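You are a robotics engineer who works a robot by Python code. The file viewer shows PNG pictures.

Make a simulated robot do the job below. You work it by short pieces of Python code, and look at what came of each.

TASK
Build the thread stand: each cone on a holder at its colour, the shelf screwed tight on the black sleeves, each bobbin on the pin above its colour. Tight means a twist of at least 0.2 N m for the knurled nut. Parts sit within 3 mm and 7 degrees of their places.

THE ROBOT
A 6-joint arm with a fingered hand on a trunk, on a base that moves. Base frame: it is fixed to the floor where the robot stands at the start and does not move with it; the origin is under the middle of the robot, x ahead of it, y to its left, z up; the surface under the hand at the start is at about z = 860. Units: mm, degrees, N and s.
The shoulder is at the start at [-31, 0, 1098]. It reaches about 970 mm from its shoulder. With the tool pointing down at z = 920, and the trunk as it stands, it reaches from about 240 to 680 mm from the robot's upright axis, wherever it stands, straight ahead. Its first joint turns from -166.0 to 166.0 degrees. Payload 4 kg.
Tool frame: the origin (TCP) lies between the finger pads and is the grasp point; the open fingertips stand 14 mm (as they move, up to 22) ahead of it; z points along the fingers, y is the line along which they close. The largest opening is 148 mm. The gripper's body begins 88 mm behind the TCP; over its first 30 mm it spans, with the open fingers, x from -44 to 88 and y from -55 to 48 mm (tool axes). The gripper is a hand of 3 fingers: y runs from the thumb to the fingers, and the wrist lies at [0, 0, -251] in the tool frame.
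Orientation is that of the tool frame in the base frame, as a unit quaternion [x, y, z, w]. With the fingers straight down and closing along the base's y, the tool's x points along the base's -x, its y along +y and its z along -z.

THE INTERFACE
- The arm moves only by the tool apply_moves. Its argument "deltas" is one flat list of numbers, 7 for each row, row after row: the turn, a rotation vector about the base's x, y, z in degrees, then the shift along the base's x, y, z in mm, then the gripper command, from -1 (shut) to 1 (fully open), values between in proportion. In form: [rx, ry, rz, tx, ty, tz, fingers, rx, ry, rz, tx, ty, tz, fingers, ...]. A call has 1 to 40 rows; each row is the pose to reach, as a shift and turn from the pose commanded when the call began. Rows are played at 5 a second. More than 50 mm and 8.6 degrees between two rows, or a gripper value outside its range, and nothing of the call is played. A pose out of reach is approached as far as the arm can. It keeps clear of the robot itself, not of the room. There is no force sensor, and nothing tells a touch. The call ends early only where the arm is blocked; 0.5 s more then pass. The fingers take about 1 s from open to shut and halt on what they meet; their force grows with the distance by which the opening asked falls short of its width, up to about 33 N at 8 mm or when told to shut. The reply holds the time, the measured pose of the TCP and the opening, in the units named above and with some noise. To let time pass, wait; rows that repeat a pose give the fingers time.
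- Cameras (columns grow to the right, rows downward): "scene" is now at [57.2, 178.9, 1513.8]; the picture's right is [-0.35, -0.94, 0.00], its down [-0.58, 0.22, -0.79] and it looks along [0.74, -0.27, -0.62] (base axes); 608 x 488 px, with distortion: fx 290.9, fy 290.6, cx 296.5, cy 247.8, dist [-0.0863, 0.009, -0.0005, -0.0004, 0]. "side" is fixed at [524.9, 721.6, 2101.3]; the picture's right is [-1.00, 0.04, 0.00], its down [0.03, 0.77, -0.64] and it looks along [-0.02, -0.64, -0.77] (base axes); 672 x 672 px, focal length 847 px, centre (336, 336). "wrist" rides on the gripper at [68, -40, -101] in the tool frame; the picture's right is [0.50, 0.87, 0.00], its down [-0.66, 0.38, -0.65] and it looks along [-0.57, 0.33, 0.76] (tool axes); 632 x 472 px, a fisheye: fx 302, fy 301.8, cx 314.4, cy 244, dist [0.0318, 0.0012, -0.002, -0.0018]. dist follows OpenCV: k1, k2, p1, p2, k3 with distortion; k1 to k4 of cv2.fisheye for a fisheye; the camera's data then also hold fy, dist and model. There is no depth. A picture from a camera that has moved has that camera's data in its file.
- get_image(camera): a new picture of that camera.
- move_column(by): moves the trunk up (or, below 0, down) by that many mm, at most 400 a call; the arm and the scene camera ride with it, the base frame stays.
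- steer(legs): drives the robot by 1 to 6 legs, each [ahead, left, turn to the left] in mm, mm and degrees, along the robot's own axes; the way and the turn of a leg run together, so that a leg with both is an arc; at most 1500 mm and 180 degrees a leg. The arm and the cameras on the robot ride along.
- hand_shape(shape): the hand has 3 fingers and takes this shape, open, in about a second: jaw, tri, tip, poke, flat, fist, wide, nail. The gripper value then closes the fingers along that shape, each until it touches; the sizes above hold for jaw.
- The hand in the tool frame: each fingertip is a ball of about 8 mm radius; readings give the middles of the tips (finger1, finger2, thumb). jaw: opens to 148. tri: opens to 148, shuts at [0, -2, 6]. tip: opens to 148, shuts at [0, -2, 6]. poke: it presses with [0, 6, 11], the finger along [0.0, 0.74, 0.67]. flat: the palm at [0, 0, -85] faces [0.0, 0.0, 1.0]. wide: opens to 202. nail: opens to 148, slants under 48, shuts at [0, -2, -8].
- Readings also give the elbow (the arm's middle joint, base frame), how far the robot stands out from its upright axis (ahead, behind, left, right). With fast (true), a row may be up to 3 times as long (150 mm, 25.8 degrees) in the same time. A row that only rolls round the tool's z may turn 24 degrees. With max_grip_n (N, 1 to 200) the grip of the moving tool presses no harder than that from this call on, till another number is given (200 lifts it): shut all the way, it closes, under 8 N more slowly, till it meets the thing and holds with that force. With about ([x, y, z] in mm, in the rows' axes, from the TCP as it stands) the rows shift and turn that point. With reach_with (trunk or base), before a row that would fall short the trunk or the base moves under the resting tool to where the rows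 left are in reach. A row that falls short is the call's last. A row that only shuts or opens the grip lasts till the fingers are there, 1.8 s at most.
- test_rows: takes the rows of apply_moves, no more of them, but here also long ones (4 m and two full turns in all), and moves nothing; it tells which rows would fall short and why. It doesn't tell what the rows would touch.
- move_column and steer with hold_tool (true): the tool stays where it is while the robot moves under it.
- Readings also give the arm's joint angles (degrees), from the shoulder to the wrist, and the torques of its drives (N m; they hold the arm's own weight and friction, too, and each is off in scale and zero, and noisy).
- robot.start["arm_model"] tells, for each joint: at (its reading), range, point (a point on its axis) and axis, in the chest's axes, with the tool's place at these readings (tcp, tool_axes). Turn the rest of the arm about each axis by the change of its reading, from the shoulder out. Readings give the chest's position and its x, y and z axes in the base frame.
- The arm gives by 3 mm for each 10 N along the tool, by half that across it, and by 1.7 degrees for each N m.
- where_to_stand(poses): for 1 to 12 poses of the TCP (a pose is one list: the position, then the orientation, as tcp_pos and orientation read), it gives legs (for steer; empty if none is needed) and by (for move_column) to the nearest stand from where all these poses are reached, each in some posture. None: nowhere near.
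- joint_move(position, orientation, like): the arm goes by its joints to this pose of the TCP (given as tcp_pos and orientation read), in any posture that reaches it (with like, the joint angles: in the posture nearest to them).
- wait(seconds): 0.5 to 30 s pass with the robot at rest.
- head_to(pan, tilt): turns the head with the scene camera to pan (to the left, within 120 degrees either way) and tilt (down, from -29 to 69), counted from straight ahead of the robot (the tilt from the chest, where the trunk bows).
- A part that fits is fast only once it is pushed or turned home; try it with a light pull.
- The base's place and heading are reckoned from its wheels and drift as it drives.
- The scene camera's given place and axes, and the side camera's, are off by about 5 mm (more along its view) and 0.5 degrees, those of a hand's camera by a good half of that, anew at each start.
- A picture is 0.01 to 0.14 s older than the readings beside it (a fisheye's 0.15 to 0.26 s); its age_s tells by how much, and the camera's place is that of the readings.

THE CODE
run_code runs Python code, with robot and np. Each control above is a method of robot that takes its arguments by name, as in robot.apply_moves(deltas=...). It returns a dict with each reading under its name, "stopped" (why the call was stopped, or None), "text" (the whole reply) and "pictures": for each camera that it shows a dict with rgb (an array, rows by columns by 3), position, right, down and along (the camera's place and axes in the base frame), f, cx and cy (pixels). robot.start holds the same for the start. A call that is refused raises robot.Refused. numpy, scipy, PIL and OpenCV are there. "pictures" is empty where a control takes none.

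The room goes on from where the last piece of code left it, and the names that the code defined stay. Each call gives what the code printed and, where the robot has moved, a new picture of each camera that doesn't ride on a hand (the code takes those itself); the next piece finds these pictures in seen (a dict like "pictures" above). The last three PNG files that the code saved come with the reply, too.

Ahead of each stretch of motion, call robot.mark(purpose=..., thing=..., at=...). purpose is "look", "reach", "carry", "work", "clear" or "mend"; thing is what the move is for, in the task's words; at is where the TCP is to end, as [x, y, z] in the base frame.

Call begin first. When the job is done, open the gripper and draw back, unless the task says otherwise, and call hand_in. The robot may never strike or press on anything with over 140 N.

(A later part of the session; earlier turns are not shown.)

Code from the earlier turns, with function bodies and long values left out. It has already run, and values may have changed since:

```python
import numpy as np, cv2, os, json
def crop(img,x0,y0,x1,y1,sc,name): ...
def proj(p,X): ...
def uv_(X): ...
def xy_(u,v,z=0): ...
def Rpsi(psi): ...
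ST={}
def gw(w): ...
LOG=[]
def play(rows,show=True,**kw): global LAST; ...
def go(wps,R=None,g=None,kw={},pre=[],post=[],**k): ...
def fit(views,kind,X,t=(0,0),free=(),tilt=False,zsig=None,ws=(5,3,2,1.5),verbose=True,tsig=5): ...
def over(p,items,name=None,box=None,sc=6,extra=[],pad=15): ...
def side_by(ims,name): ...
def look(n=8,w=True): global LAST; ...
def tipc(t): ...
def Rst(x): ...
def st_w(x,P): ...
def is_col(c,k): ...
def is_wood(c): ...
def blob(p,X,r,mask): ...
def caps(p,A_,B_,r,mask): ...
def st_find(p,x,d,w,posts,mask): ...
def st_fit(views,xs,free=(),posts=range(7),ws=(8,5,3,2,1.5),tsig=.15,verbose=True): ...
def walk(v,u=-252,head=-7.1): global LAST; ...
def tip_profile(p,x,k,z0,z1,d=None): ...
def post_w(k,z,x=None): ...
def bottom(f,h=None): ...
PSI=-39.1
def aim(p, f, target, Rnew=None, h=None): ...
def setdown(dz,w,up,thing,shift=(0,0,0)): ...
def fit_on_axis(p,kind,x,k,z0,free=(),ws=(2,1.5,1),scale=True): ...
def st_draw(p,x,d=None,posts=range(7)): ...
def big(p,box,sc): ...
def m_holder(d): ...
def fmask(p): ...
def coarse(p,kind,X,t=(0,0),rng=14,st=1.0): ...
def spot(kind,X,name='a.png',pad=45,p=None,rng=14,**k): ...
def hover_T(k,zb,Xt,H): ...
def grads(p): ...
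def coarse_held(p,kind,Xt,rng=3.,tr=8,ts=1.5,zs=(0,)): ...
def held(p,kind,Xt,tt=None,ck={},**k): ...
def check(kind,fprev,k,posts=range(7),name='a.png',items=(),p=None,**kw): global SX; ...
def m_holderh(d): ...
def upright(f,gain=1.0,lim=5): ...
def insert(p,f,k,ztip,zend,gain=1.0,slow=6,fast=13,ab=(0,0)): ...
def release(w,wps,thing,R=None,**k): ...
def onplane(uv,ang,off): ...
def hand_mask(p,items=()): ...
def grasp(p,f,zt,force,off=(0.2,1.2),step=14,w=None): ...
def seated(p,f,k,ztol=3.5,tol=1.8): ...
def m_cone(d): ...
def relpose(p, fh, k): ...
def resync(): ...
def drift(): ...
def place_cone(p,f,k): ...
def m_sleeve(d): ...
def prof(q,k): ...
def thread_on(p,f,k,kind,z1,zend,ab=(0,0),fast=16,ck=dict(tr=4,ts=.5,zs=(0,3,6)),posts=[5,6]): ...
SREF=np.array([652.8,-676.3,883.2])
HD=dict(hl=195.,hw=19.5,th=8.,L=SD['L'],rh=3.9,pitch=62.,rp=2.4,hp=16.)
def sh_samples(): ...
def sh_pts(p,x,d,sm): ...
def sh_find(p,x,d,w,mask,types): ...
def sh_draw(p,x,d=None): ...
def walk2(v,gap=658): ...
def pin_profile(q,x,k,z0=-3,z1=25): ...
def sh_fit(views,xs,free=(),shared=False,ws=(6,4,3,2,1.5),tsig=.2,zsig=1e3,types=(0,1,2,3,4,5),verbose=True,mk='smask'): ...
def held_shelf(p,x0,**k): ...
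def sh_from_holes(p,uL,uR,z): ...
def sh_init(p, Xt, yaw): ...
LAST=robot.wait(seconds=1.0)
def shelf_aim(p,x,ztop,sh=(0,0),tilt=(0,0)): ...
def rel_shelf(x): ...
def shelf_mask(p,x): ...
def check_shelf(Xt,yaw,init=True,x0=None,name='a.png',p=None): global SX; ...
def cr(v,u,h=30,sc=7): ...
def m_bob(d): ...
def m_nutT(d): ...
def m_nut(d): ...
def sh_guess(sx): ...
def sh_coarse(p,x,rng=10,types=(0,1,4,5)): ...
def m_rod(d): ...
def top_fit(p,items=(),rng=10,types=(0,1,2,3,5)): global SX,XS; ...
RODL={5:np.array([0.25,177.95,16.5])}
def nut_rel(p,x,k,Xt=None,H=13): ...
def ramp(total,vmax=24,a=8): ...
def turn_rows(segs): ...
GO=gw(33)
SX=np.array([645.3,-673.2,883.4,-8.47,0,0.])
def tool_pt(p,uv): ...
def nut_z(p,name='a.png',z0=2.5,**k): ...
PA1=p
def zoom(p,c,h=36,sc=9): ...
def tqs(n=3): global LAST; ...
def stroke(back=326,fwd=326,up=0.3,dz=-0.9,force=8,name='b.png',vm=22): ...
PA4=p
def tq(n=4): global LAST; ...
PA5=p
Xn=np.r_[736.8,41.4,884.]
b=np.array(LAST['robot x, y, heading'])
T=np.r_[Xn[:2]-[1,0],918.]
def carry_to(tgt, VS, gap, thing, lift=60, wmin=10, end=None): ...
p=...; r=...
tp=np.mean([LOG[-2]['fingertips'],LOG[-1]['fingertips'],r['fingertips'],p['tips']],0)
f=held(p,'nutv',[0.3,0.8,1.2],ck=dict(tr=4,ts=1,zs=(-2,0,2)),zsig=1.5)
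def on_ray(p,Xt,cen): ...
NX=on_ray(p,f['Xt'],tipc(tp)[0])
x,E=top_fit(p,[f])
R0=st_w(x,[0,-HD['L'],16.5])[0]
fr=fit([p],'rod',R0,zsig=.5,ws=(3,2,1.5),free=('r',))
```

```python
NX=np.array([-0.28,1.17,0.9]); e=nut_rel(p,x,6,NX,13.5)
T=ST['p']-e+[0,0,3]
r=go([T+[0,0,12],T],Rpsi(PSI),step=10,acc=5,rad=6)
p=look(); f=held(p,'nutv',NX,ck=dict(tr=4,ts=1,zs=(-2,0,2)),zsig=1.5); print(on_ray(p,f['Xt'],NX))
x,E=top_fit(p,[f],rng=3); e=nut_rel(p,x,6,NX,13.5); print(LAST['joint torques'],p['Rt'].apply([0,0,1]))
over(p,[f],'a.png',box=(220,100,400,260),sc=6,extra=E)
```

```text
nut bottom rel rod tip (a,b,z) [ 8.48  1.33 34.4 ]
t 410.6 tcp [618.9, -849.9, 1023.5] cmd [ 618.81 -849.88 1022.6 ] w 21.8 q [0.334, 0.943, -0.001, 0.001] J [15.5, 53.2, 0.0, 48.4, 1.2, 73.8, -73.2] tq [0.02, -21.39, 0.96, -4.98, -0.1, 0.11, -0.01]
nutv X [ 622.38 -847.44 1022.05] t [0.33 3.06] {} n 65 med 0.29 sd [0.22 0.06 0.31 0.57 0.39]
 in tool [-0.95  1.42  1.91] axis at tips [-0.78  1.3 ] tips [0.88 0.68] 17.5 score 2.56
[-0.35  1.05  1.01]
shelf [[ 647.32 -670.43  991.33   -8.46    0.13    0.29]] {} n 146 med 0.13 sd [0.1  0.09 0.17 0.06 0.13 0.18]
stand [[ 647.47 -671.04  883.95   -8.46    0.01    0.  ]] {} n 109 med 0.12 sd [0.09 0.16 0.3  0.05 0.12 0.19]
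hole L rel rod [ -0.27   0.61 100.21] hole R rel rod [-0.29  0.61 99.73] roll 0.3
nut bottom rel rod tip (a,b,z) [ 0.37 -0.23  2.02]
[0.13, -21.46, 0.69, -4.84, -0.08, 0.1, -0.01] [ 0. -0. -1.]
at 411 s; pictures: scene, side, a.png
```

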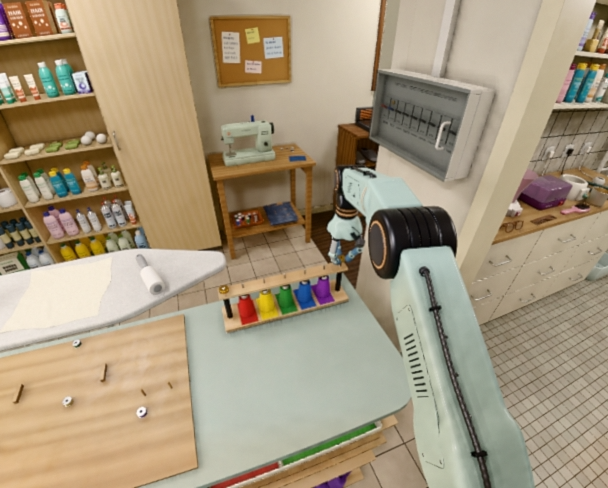

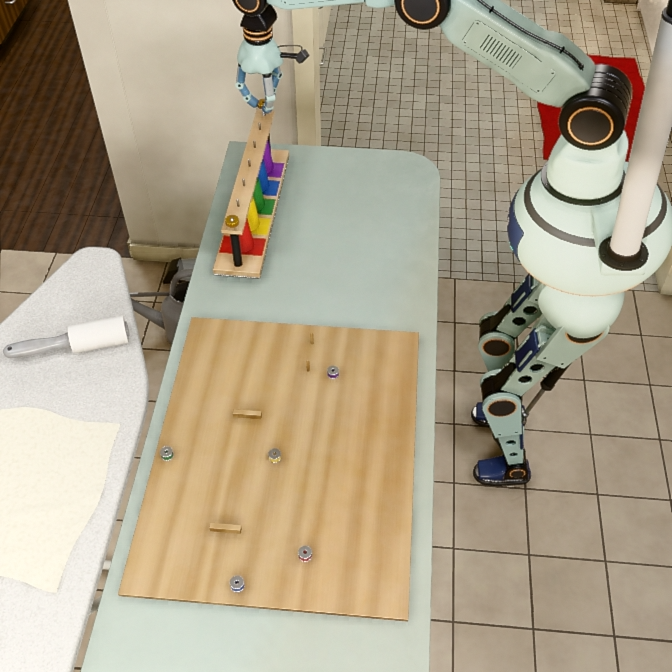

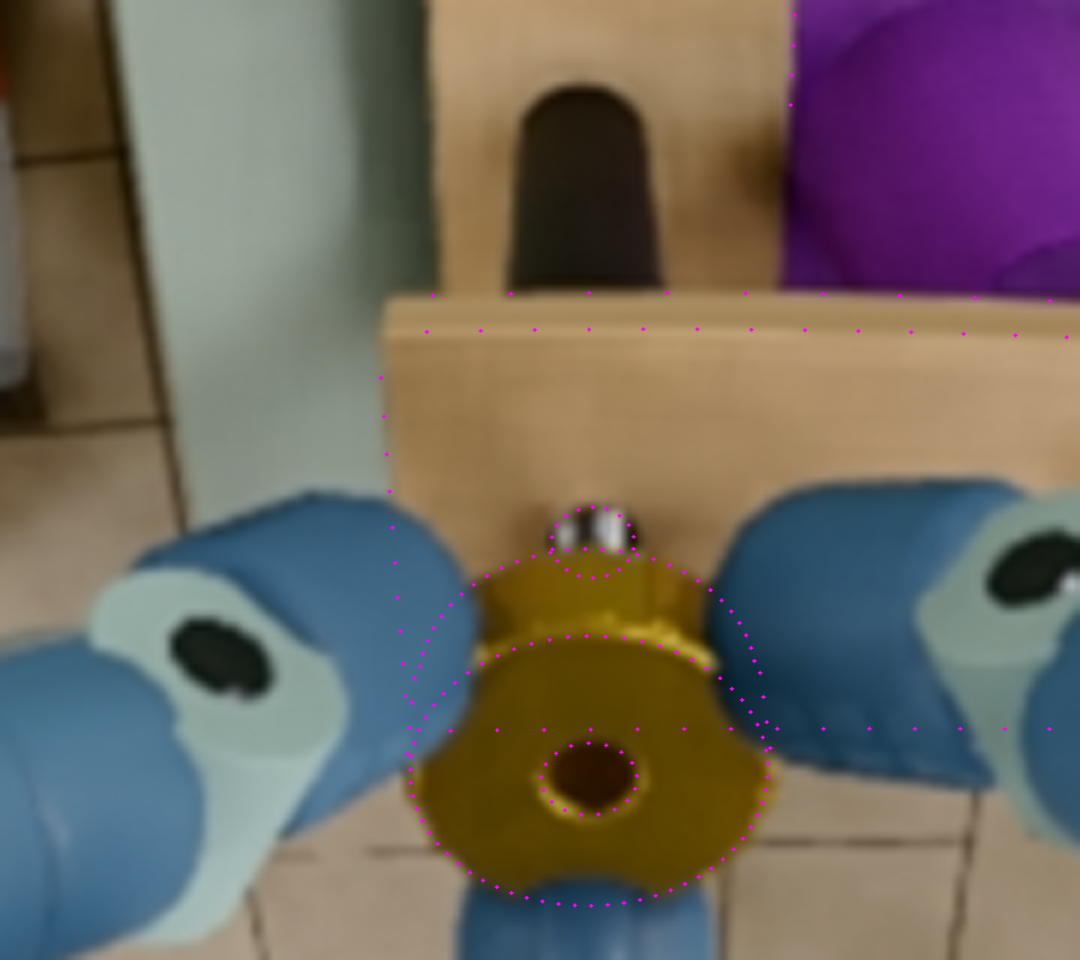

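```python
rows=[np.r_[0,0,0,0,0,-2.*(i+1),-1] for i in range(3)]
r=play(rows)
p=look(); f=held(p,'nutv',NX,ck=dict(tr=4,ts=1,zs=(-2,0,2)),zsig=1.5); print(on_ray(p,f['Xt'],NX))
x,E=top_fit(p,[f],rng=2); e=nut_rel(p,x,6,NX,13.5); print(LAST['joint torques'])
over(p,[f],'a.png',box=(220,100,400,260),sc=5,extra=E)
```

```text
t 412.2 tcp [618.5, -849.9, 1018.8] cmd [ 618.81 -849.88 1016.6 ] w 22.3 q [0.335, 0.942, -0.001, 0.002] J [15.6, 53.2, 0.0, 48.9, 1.2, 73.1, -73.3] tq [-0.36, -17.78, 0.83, -3.38, -0.05, 0.21, 0.02]
nutv X [ 621.14 -850.08 1018.27] t [0.54 1.12] {} n 67 med 0.32 sd [0.24 0.06 0.32 0.6  0.44]
 in tool [-1.17  0.96  1.37] axis at tips [-1.05  0.94] tips [ 0.57 -0.31] 18.3 score 2.75
[-0.6   0.63  0.54]
shelf [[ 646.9  -672.1   989.18   -8.5    -0.07    0.25]] {} n 140 med 0.13 sd [0.1  0.11 0.18 0.06 0.14 0.18]
stand [[ 647.   -673.04  881.8    -8.45   -0.12    0.04]] {} n 110 med 0.13 sd [0.09 0.15 0.28 0.05 0.12 0.19]
hole L rel rod [ -0.16   0.68 100.05] hole R rel rod [-0.47  0.68 99.91] roll 0.21
nut bottom rel rod tip (a,b,z) [-0.05 -0.92 -0.76]
[-0.46, -17.72, 0.68, -3.06, -0.05, 0.25, 0.0]
at 413 s; pictures: scene, side, a.png
```

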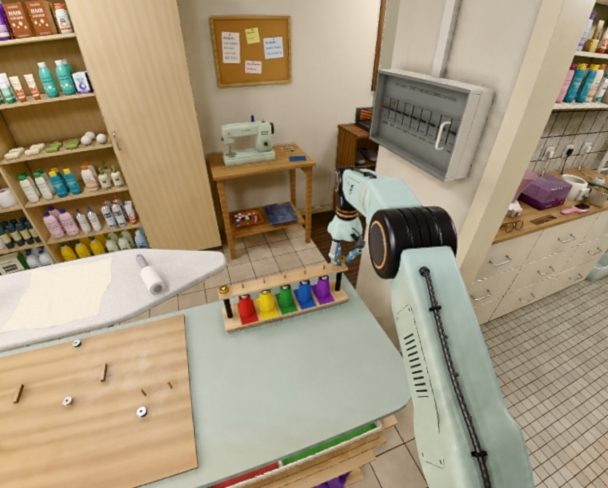

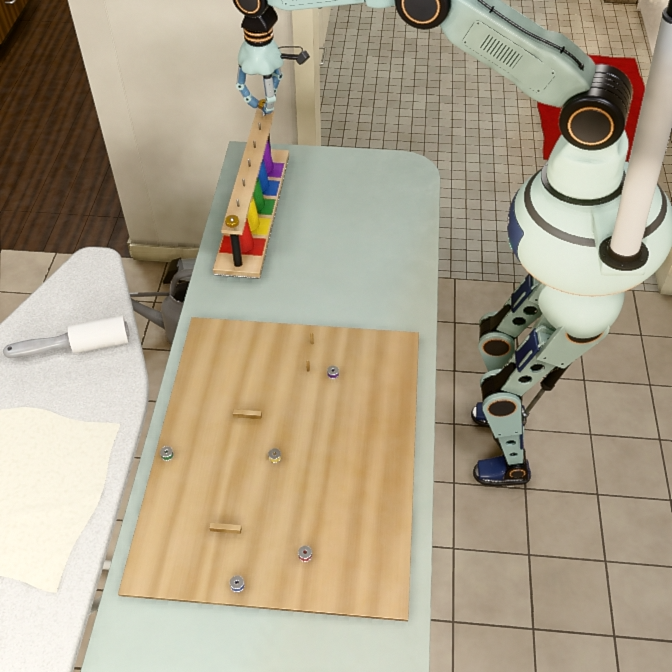

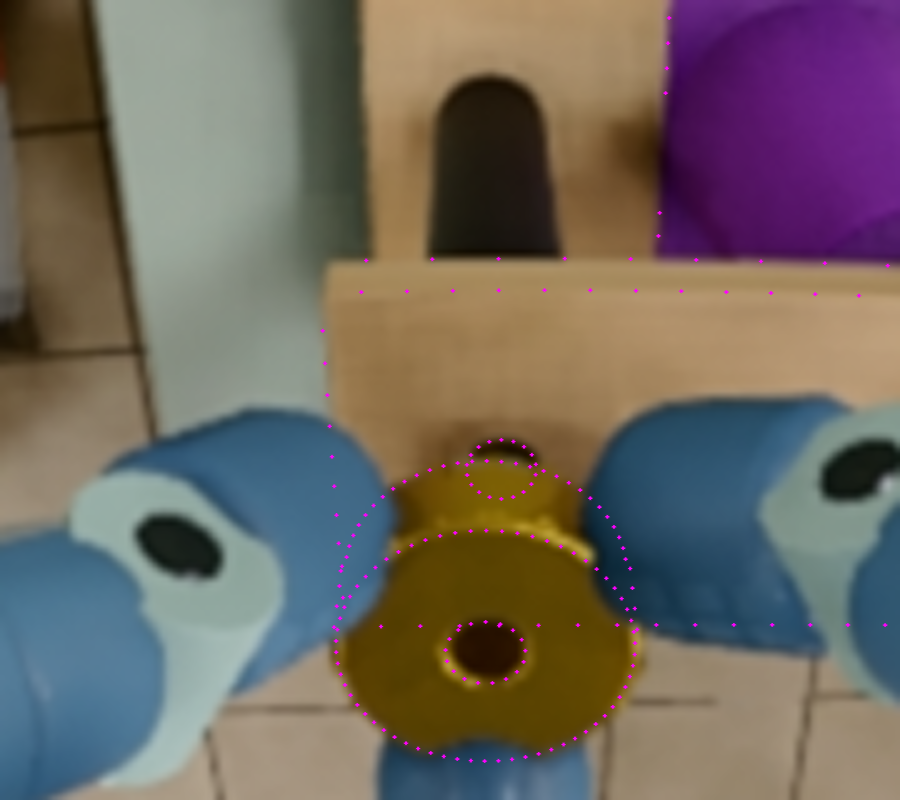

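```python
CEN=np.array([-0.3,0.9,0])
robot.mark(purpose='work',thing='knurled nut',at=[float(a) for a in ST['p']-[0,0,12]])
sh=Rst(SX)@np.array([0.1,1.1,0.8])
rows=turn_rows([(-6,sh,-1,6,6),(-24,[0,0,-0.5],-1,8,6)])
r=play(rows)
p=look(); f=held(p,'nutv',NX,ck=dict(tr=4,ts=1,zs=(-2,0,2)),zsig=1.5); print(on_ray(p,f['Xt'],NX))
x,E=top_fit(p,[f],rng=2); e=nut_rel(p,x,6,NX,13.5); print(LAST['joint torques'])
over(p,[f],'a.png',box=(180,60,440,260),sc=4,extra=E)
```

```text
t 414.2 tcp [618.2, -848.1, 1019.3] cmd [ 618.92 -848.34 1016.89] w 22.0 q [0.566, 0.824, -0.001, 0.003] J [15.4, 53.2, 0.0, 48.9, 1.2, 73.4, -43.2] tq [-0.41, -19.04, 0.78, -4.04, -0.15, 0.14, -0.03]
nutv X [ 620.62 -847.08 1021.36] t [1.46 1.07] {} n 61 med 0.19 sd [0.16 0.12 0.27 0.47 0.51]
 in tool [ 0.05  0.7  -0.5 ] axis at tips [0.26 0.62] tips [ 0.75 -0.41] 18.2 score 2.75
[-0.4   0.97  0.17]
shelf [[ 647.46 -671.38  990.85   -8.62   -0.09    0.53]] {} n 121 med 0.11 sd [0.11 0.07 0.24 0.08 0.18 0.21]
stand [[ 647.75 -671.8   883.72   -8.55   -0.04    0.  ]] {} n 73 med 0.12 sd [0.19 0.1  0.26 0.11 0.16 0.2 ]
hole L rel rod [-0.19  0.3  99.31] hole R rel rod [ -0.62   0.3  100.15] roll 0.52
nut bottom rel rod tip (a,b,z) [ 0.08  0.48 -1.4 ]
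[-0.09, -19.26, 1.0, -3.63, -0.05, 0.12, 0.03]
at 415 s; pictures: scene, side, a.png
```

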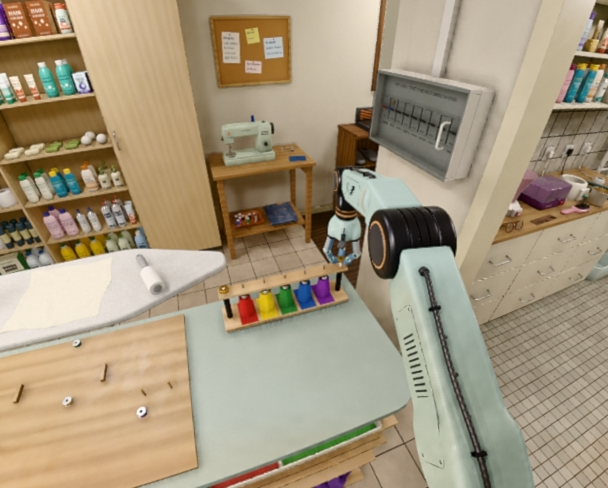

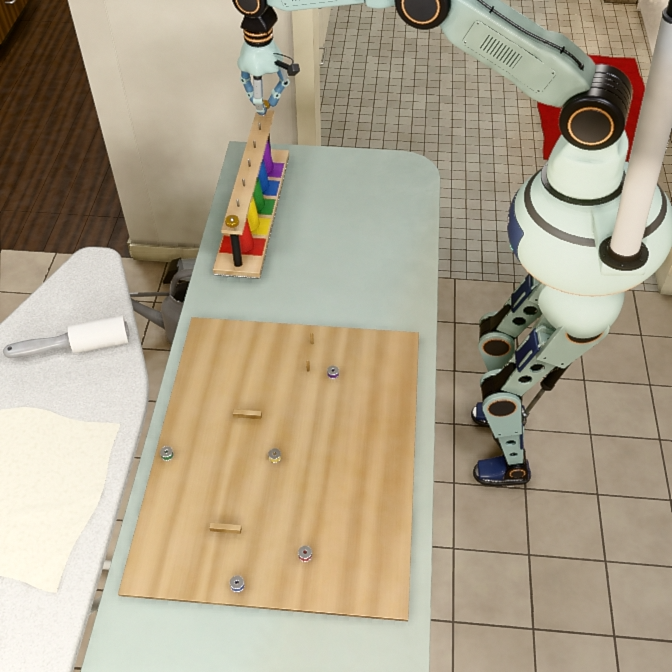

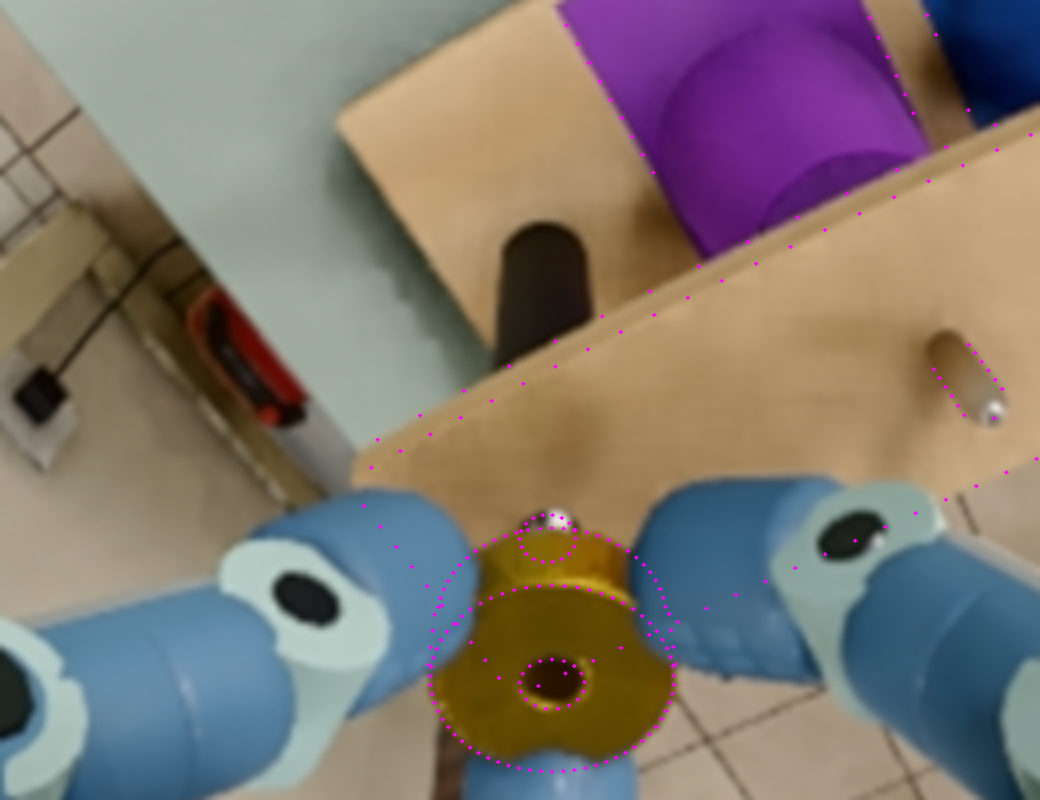

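```python
rows=turn_rows([(-100,[0,0,-0.5],-1,14,6)])
r=play(rows,fast=True)
p=look(); f=held(p,'nutv',NX,ck=dict(tr=4,ts=1,zs=(-2,0,2)),zsig=1.5); print(on_ray(p,f['Xt'],NX))
print(LAST['joint torques'],LAST['tcp_pos'],p['T'])
sx0=SX.copy(); x0_=x.copy()
x,E=top_fit(p,[f],rng=0); e=nut_rel(p,x,6,NX,13.5)
over(p,[f],'a.png',box=(160,0,480,260),sc=4,extra=E)
```

```text
t 417.0 tcp [620.0, -846.7, 1016.0] cmd [ 619.99 -847.36 1016.39] w 23.1 q [0.995, 0.097, -0.002, 0.001] J [15.3, 53.9, 0.0, 47.9, 1.0, 73.9, 57.0] tq [-1.96, -21.92, 0.83, -4.56, 0.44, 0.22, -0.01]
nutv X [ 621.54 -849.34 1016.78] t [3.3  1.29] {} n 67 med 0.36 sd [0.16 0.15 0.29 0.45 0.6 ]
 in tool [-0.46  1.77  0.52] axis at tips [-0.49  1.46] tips [0.65 0.39] 17.7 score 2.73
[-0.06  1.53 -0.07]
[-2.11, -21.39, 0.79, -4.75, 0.52, 0.21, -0.03] [620.0, -846.7, 1016.1] [ 621.65 -847.51 1017.29]
shelf [[ 647.41 -672.93  990.61   -8.58    0.03   -0.51]] {} n 98 med 0.14 sd [0.11 0.04 0.31 0.07 0.18 0.24]
stand [[ 648.95 -672.98  883.04   -8.67   -0.02    0.  ]] {} n 34 med 0.1 sd [0.59 0.08 0.83 0.27 0.2  0.2 ]
hole L rel rod [ -1.72  -0.2  100.53] hole R rel rod [-1.21 -0.2  99.8 ] roll -0.5
nut bottom rel rod tip (a,b,z) [ 0.58  0.68 -3.89]
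at 418 s; pictures: scene, side, a.png
```

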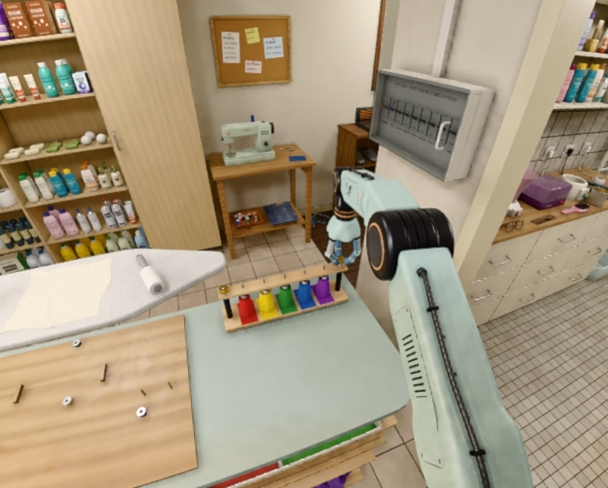

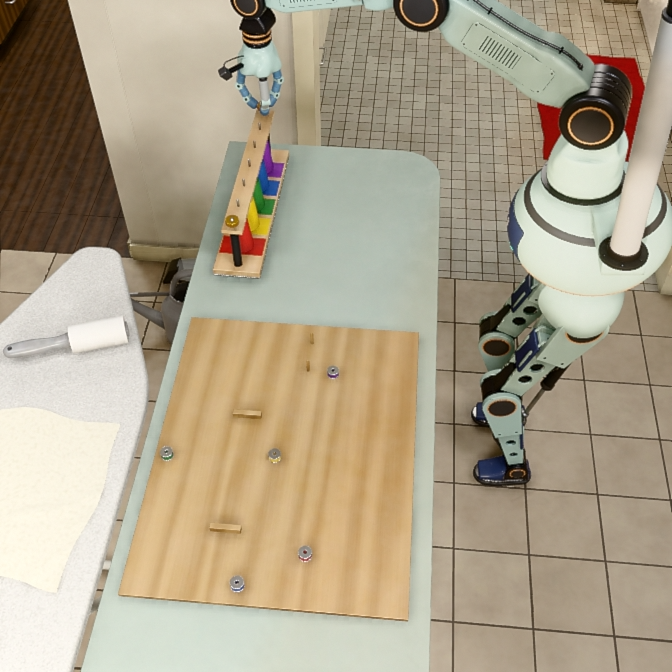

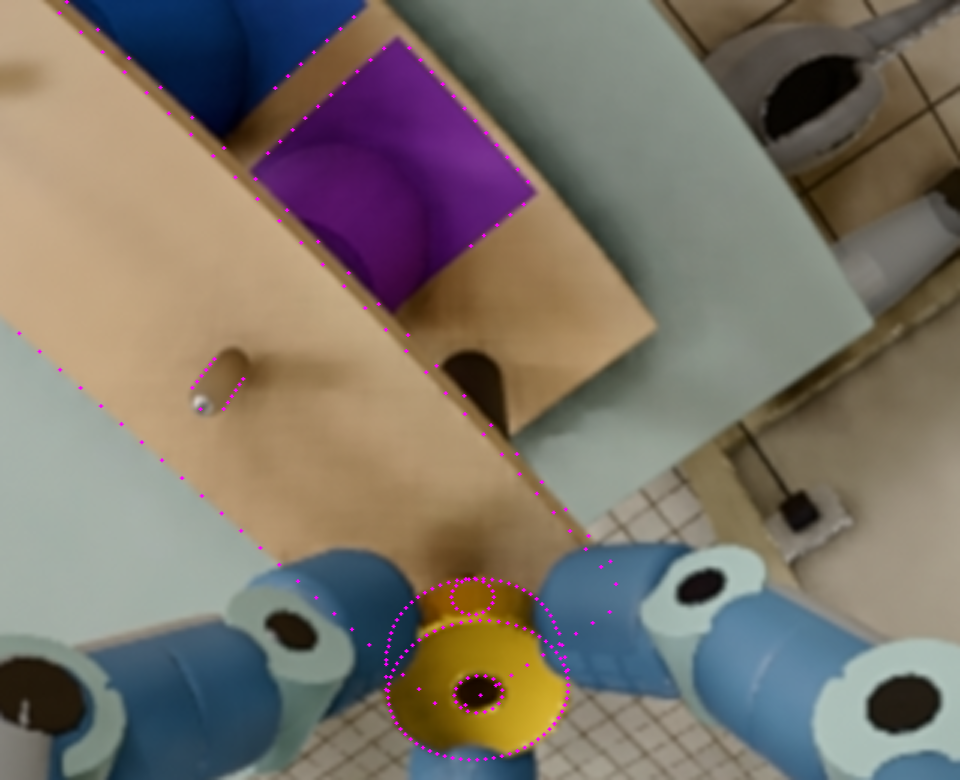

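```python
SX=sx0.copy(); CEN=np.array([0.1,1.15,0])
sh=Rst(SX)@np.array([-0.4,-0.9,0])
rows=turn_rows([(-5,sh+[0,0,-2],-1,6,6),(-8,[0,0,-3],-1,8,8),(-8,[0,0,-3],-1,8,8),(-10,[0,0,-1.9],-1,10,10),(-75,[0,0,-0.2],-1,16,10)])
r=play(rows,fast=True,max_grip_n=8)
p=look(12); Q,f=nut_z(p,z0=0); print(LAST['joint torques']); PB1=p
side_by([zoom(PA1,(318,228)),zoom(PB1,proj(p,f['X'][None])[0]-[0,4])],'b.png')
```

```text
t 419.9 tcp [621.6, -848.2, 1007.7] cmd [ 620.93 -849.3  1006.3 ] w 21.2 q [-0.676, 0.737, 0.0, 0.0] J [15.5, 54.5, 0.0, 48.2, 1.4, 72.9, 162.6] tq [-0.52, -21.07, 0.61, -4.63, -0.07, 0.0, 0.03]
nut top in tool [-0.21  0.62  0.89] -> top z (cmd frame) 1005.41
[-0.27, -20.18, 0.87, -4.19, 0.0, 0.09, -0.02]
at 420 s; pictures: scene, side, a.png, b.png
```

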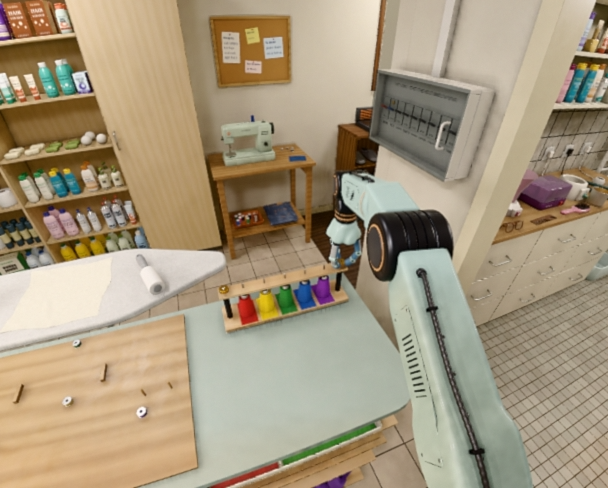

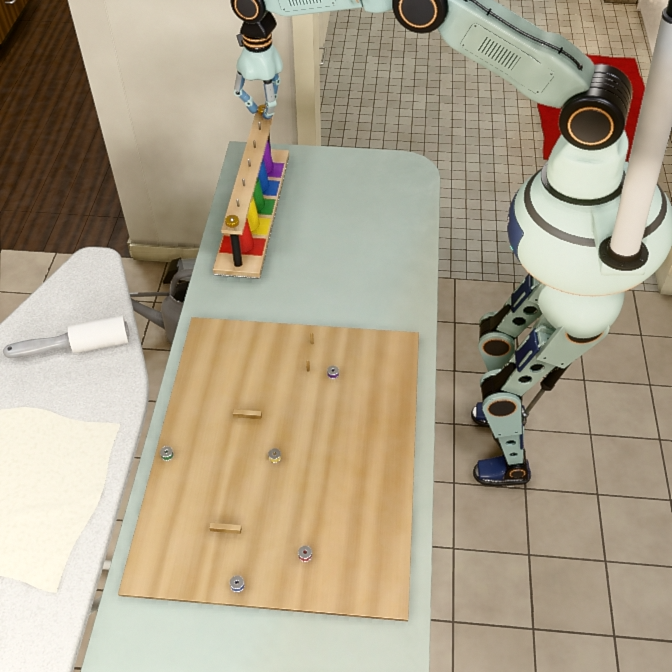

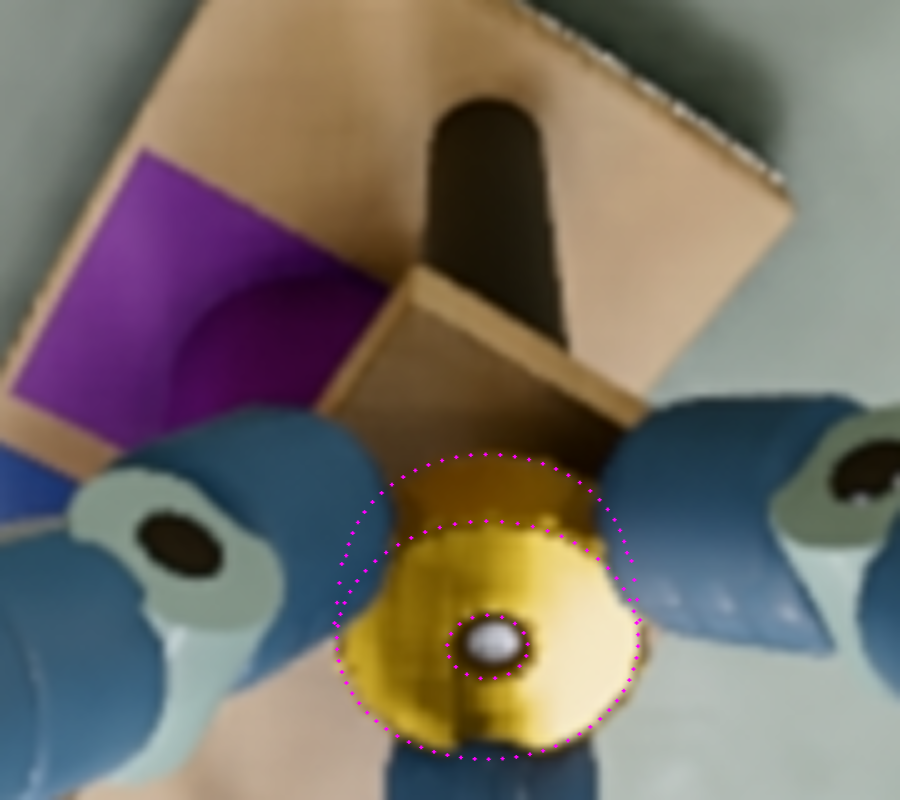

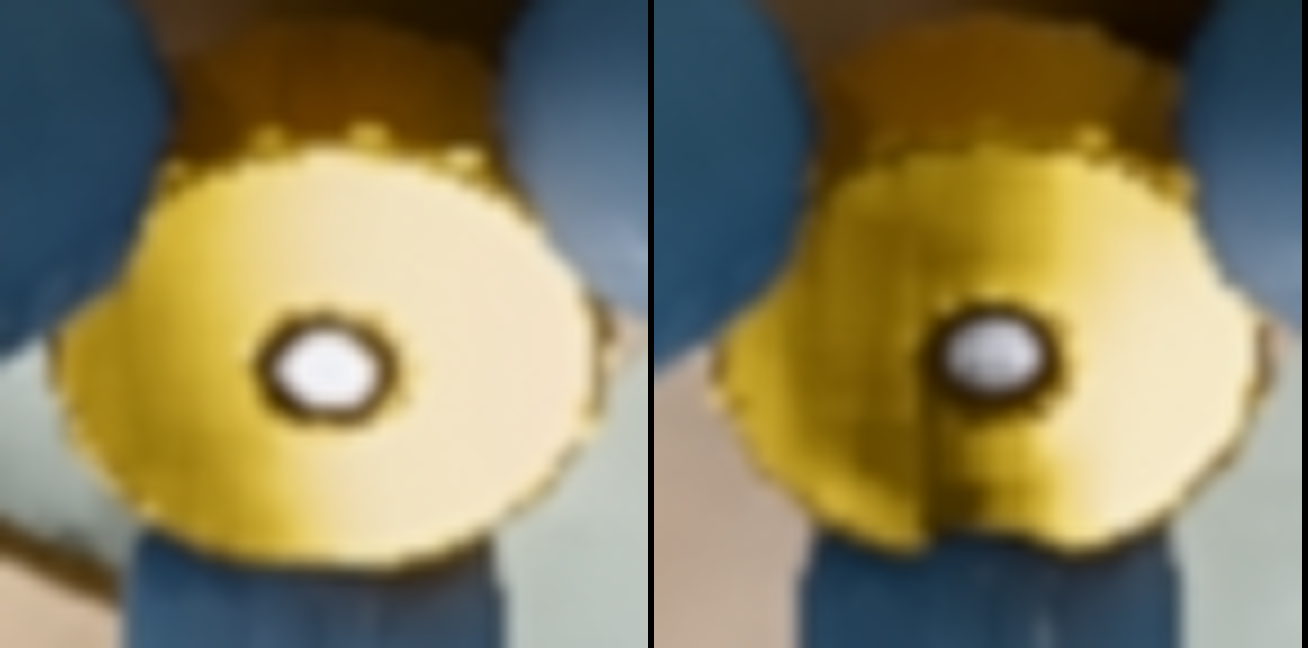

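```python
p,f=stroke(up=-0.3,dz=-0.8); PB2=p
if abs(LAST['joint torques'][6])<0.12:
    p,f=stroke(up=0.1,dz=-0.7); PB3=p
side_by([zoom(PB2,(318,226)),zoom(p,proj(p,f['X'][None])[0]-[0,4])],'b.png')
```

```text
t 429.1 tcp [622.1, -849.4, 1005.0] cmd [ 620.93 -849.3  1005.2 ] w 22.7 q [-0.674, 0.739, 0.0, 0.001] J [15.5, 54.7, 0.0, 48.3, 1.4, 72.6, 162.9] tq [0.11, -21.1, 1.05, -5.04, -0.07, 0.2, 0.02]
35 [[15.4, 10.1, 5.4], [-15.0, 9.2, 6.7], [0.7, -17.9, 5.0]]
nut top in tool [-0.2   0.64 -0.84] -> top z (cmd frame) 1006.03
[-0.17, -21.38, 1.12, -4.75, -0.04, 0.13, 0.0] [15.5, 54.7, 0.0, 48.3, 1.4, 72.6, 162.7]
t 438.0 tcp [621.4, -848.1, 1004.4] cmd [ 620.93 -849.3  1004.6 ] w 20.6 q [-0.675, 0.738, 0.0, 0.001] J [15.5, 54.6, 0.0, 48.5, 1.4, 72.4, 162.8] tq [0.15, -20.79, 0.83, -4.89, -0.14, 0.22, 0.04]
35 [[16.0, 8.7, 5.3], [-15.0, 9.2, 6.7], [-0.1, -17.2, 4.6]]
nut top in tool [ 0.05  1.07 -0.07] -> top z (cmd frame) 1004.67
[0.13, -21.06, 0.89, -4.42, -0.06, 0.16, -0.03] [15.4, 54.6, 0.0, 48.5, 1.4, 72.4, 162.7]
at 438 s; pictures: scene, side, a.png, b.png
```

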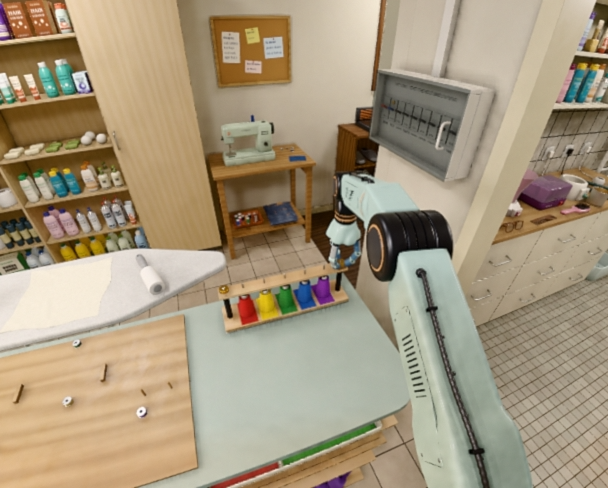

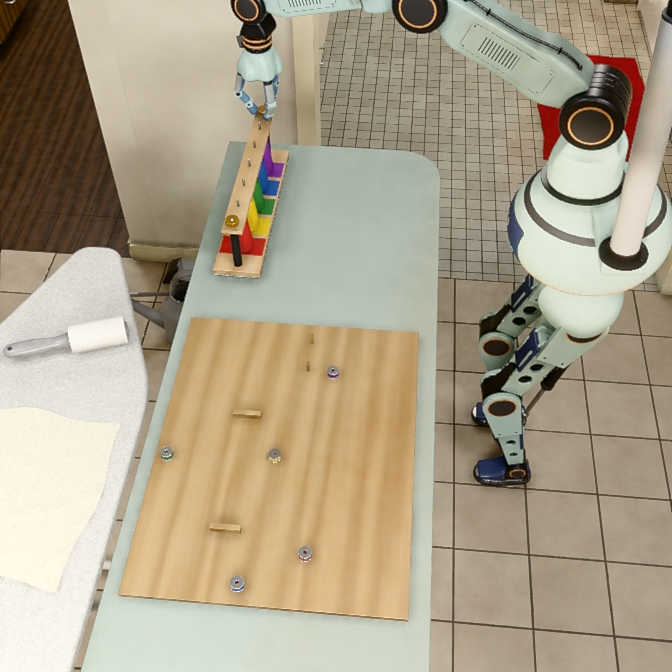

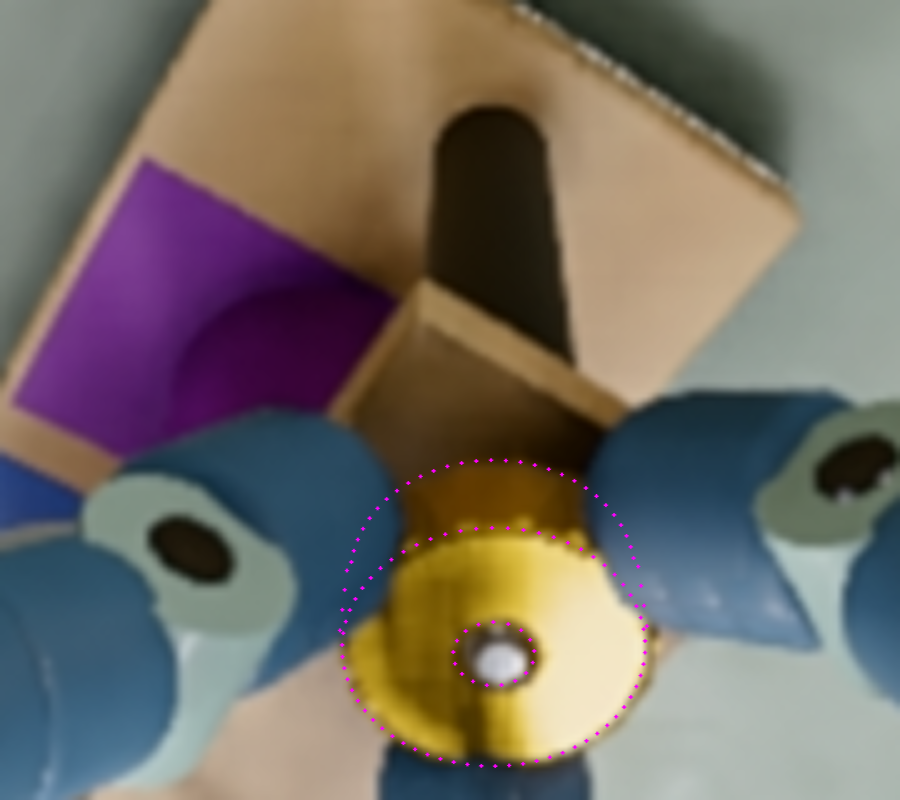

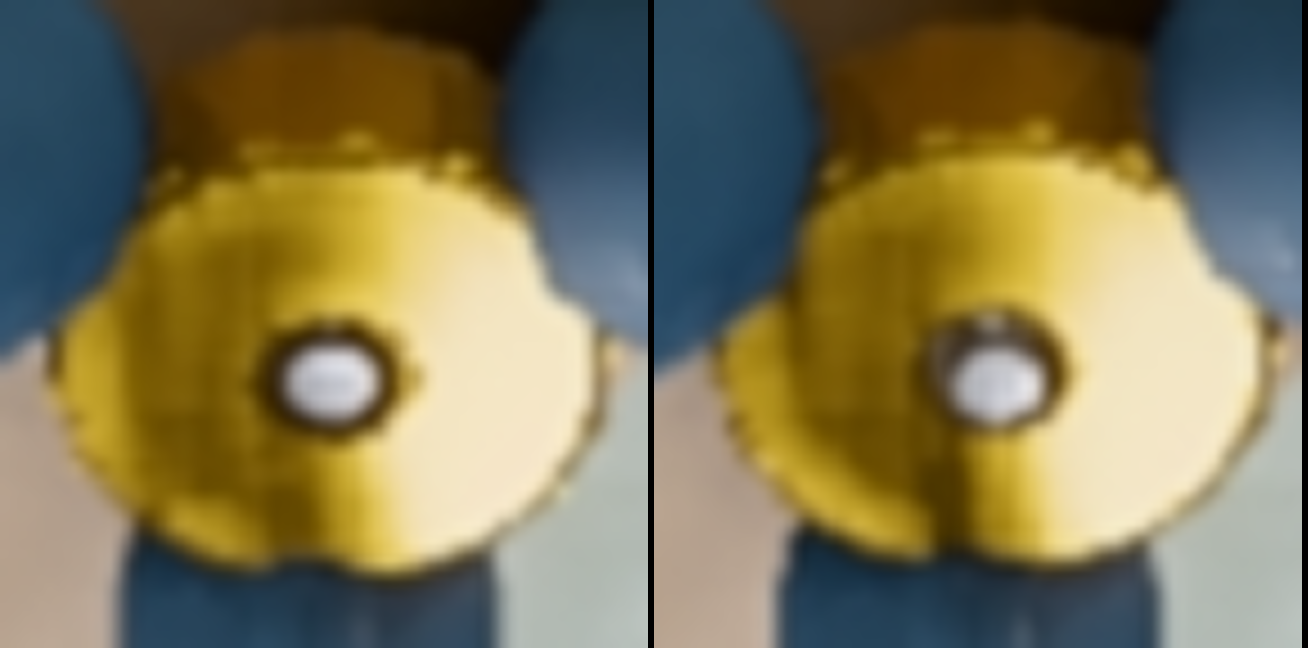

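```python
p,f=stroke(up=0.4,dz=-0.7); PB4=p
side_by([zoom(PA4,(318,226)),zoom(p,proj(p,f['X'][None])[0]-[0,4])],'b.png')
```

```text
t 447.5 tcp [620.8, -847.8, 1003.2] cmd [ 620.93 -849.3  1004.3 ] w 19.5 q [-0.677, 0.736, -0.001, 0.002] J [15.5, 54.4, 0.0, 49.0, 1.4, 72.1, 162.5] tq [0.29, -22.88, 0.84, -5.46, -0.11, -0.06, -0.01]
35 [[16.0, 8.7, 5.3], [-15.0, 9.2, 6.7], [-0.1, -18.0, 6.0]]
nut top in tool [-0.27  0.52  1.02] -> top z (cmd frame) 1003.27
[0.27, -22.88, 1.0, -5.56, -0.11, -0.07, 0.02] [15.5, 54.4, 0.0, 49.0, 1.4, 72.1, 162.5]
at 448 s; pictures: scene, side, a.png, b.png
```

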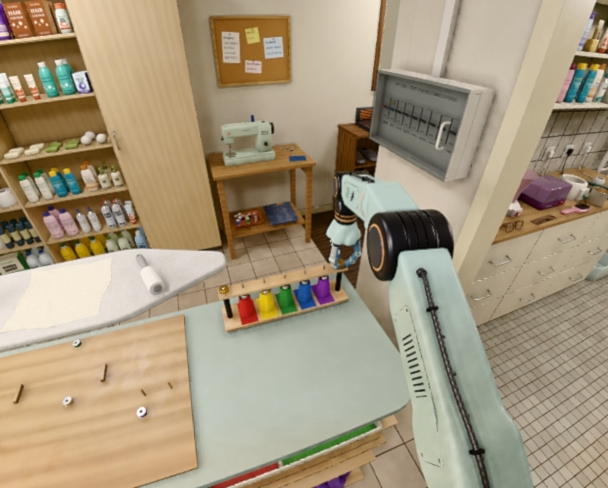

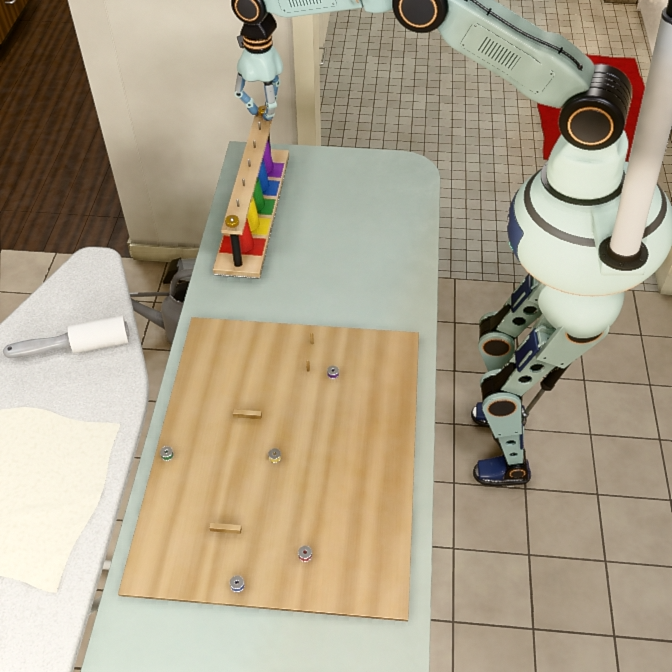

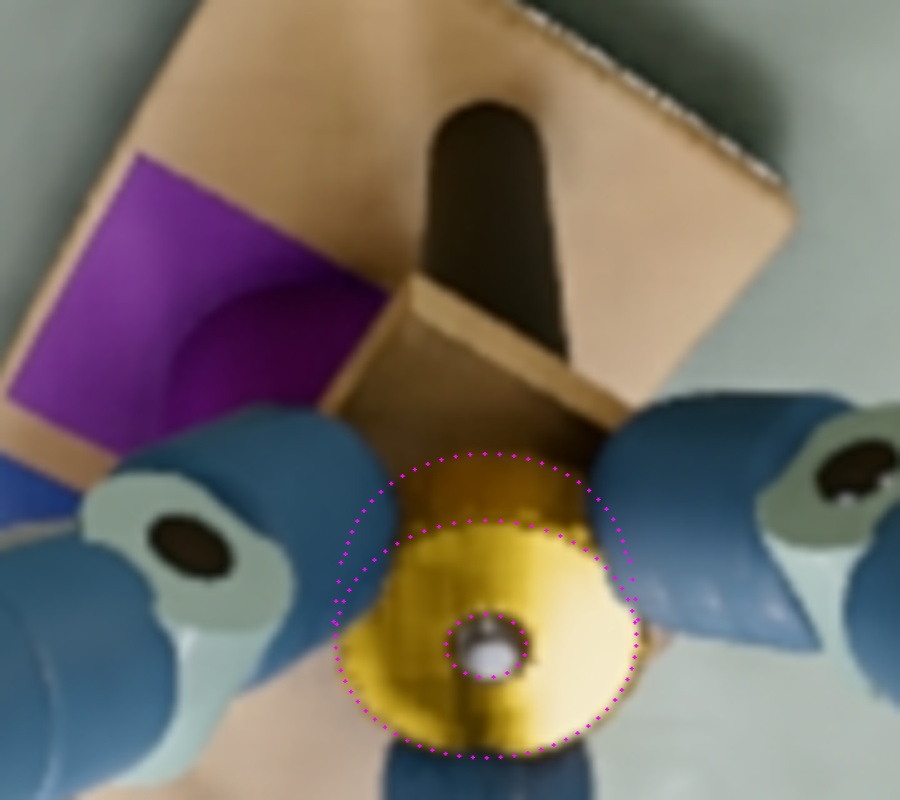

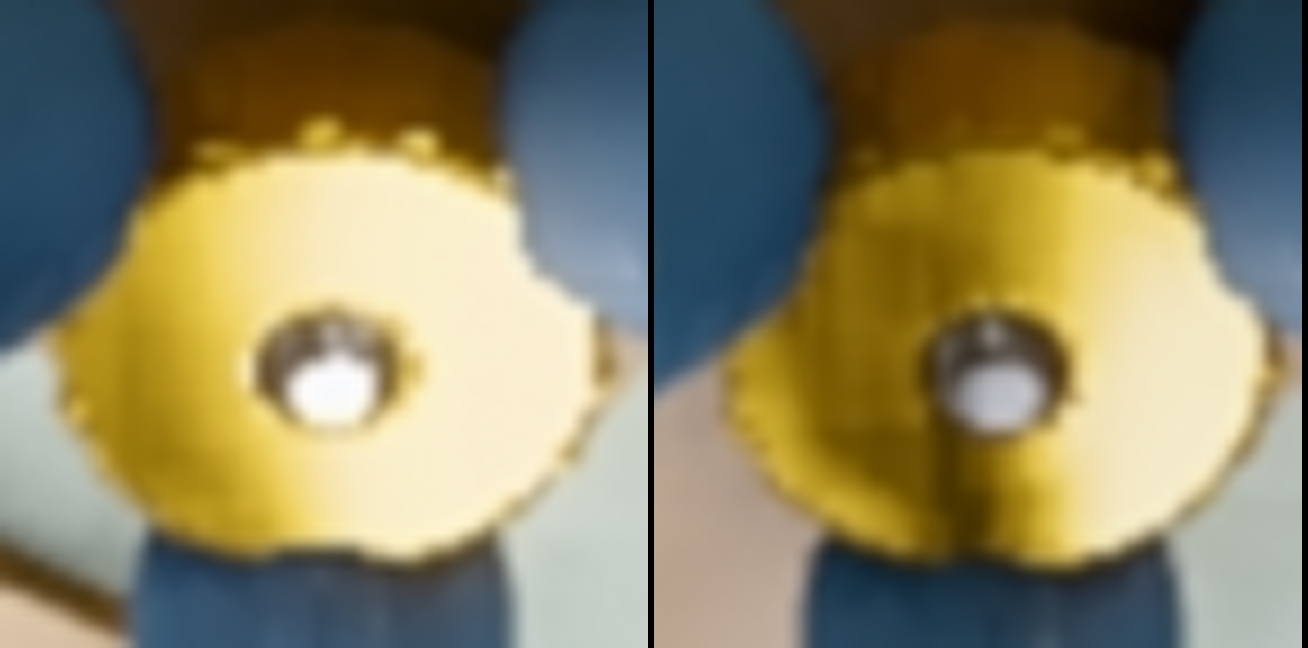

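```python
rows=[np.r_[0,0,0,0,0,0,GO]]+turn_rows([(326,[0,0,0.0],GO,24,10),(0,[0,0,0],-1,1,1),(-140,[0,0,-0.3],-1,18,8)])
r=play(rows,fast=True,max_grip_n=13); print(r['fingertips'])
tot=140
while r['joint torques'][6]<0.30 and tot<320:
    a=min(50 if r['joint torques'][6]<0.12 else 25,326-tot)
    r=play(turn_rows([(-a,[0,0,-0.05],-1,13,9)]),fast=True); tot+=a; print(tot,r['fingertips'])
t=tq(2); p=look(12,w=False); Q,f=nut_z(p,z0=0); PB5=p
side_by([zoom(PA5,(318,226)),zoom(p,proj(p,f['X'][None])[0]-[0,4])],'b.png')
```

```text
t 455.3 tcp [620.0, -851.8, 1005.3] cmd [ 618.63 -849.41 1004.  ] w 21.7 q [0.702, 0.712, -0.001, -0.001] J [15.6, 54.3, 0.0, 49.1, 1.2, 72.2, -23.3] tq [-1.53, -22.69, 0.98, -4.66, 0.63, 0.29, 0.2]
[[19.0, 6.4, 4.7], [-13.5, 8.3, 5.4], [0.1, -15.3, 5.0]]
t 456.8 tcp [619.0, -848.0, 1004.4] cmd [ 618.69 -848.92 1003.95] w 21.8 q [0.836, 0.549, -0.001, 0.002] J [15.4, 54.1, 0.0, 49.5, 1.1, 72.0, 1.3] tq [3.11, -21.51, 0.88, -4.57, -0.42, 0.01, 0.24]
165 [[16.4, 5.6, 5.0], [-15.0, 10.8, 6.2], [0.1, -15.3, 5.0]]
t 458.0 tcp [620.9, -846.8, 1004.8] cmd [ 618.95 -848.49 1003.9 ] w 22.2 q [0.935, 0.355, -0.001, 0.001] J [15.3, 54.2, 0.0, 49.4, 1.0, 72.0, 26.3] tq [2.92, -20.59, 0.76, -4.01, -0.65, 0.08, 0.43]
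190 [[17.1, 5.5, 4.1], [-15.0, 10.8, 6.2], [0.1, -15.3, 5.0]]
torques [  3.21 -20.26   0.79  -4.22  -0.56   0.11   0.38] J7 samples [0.38 0.38]
nut top in tool [0.35 1.56 0.19] -> top z (cmd frame) 1003.7
at 459 s; pictures: scene, side, a.png, b.png
```

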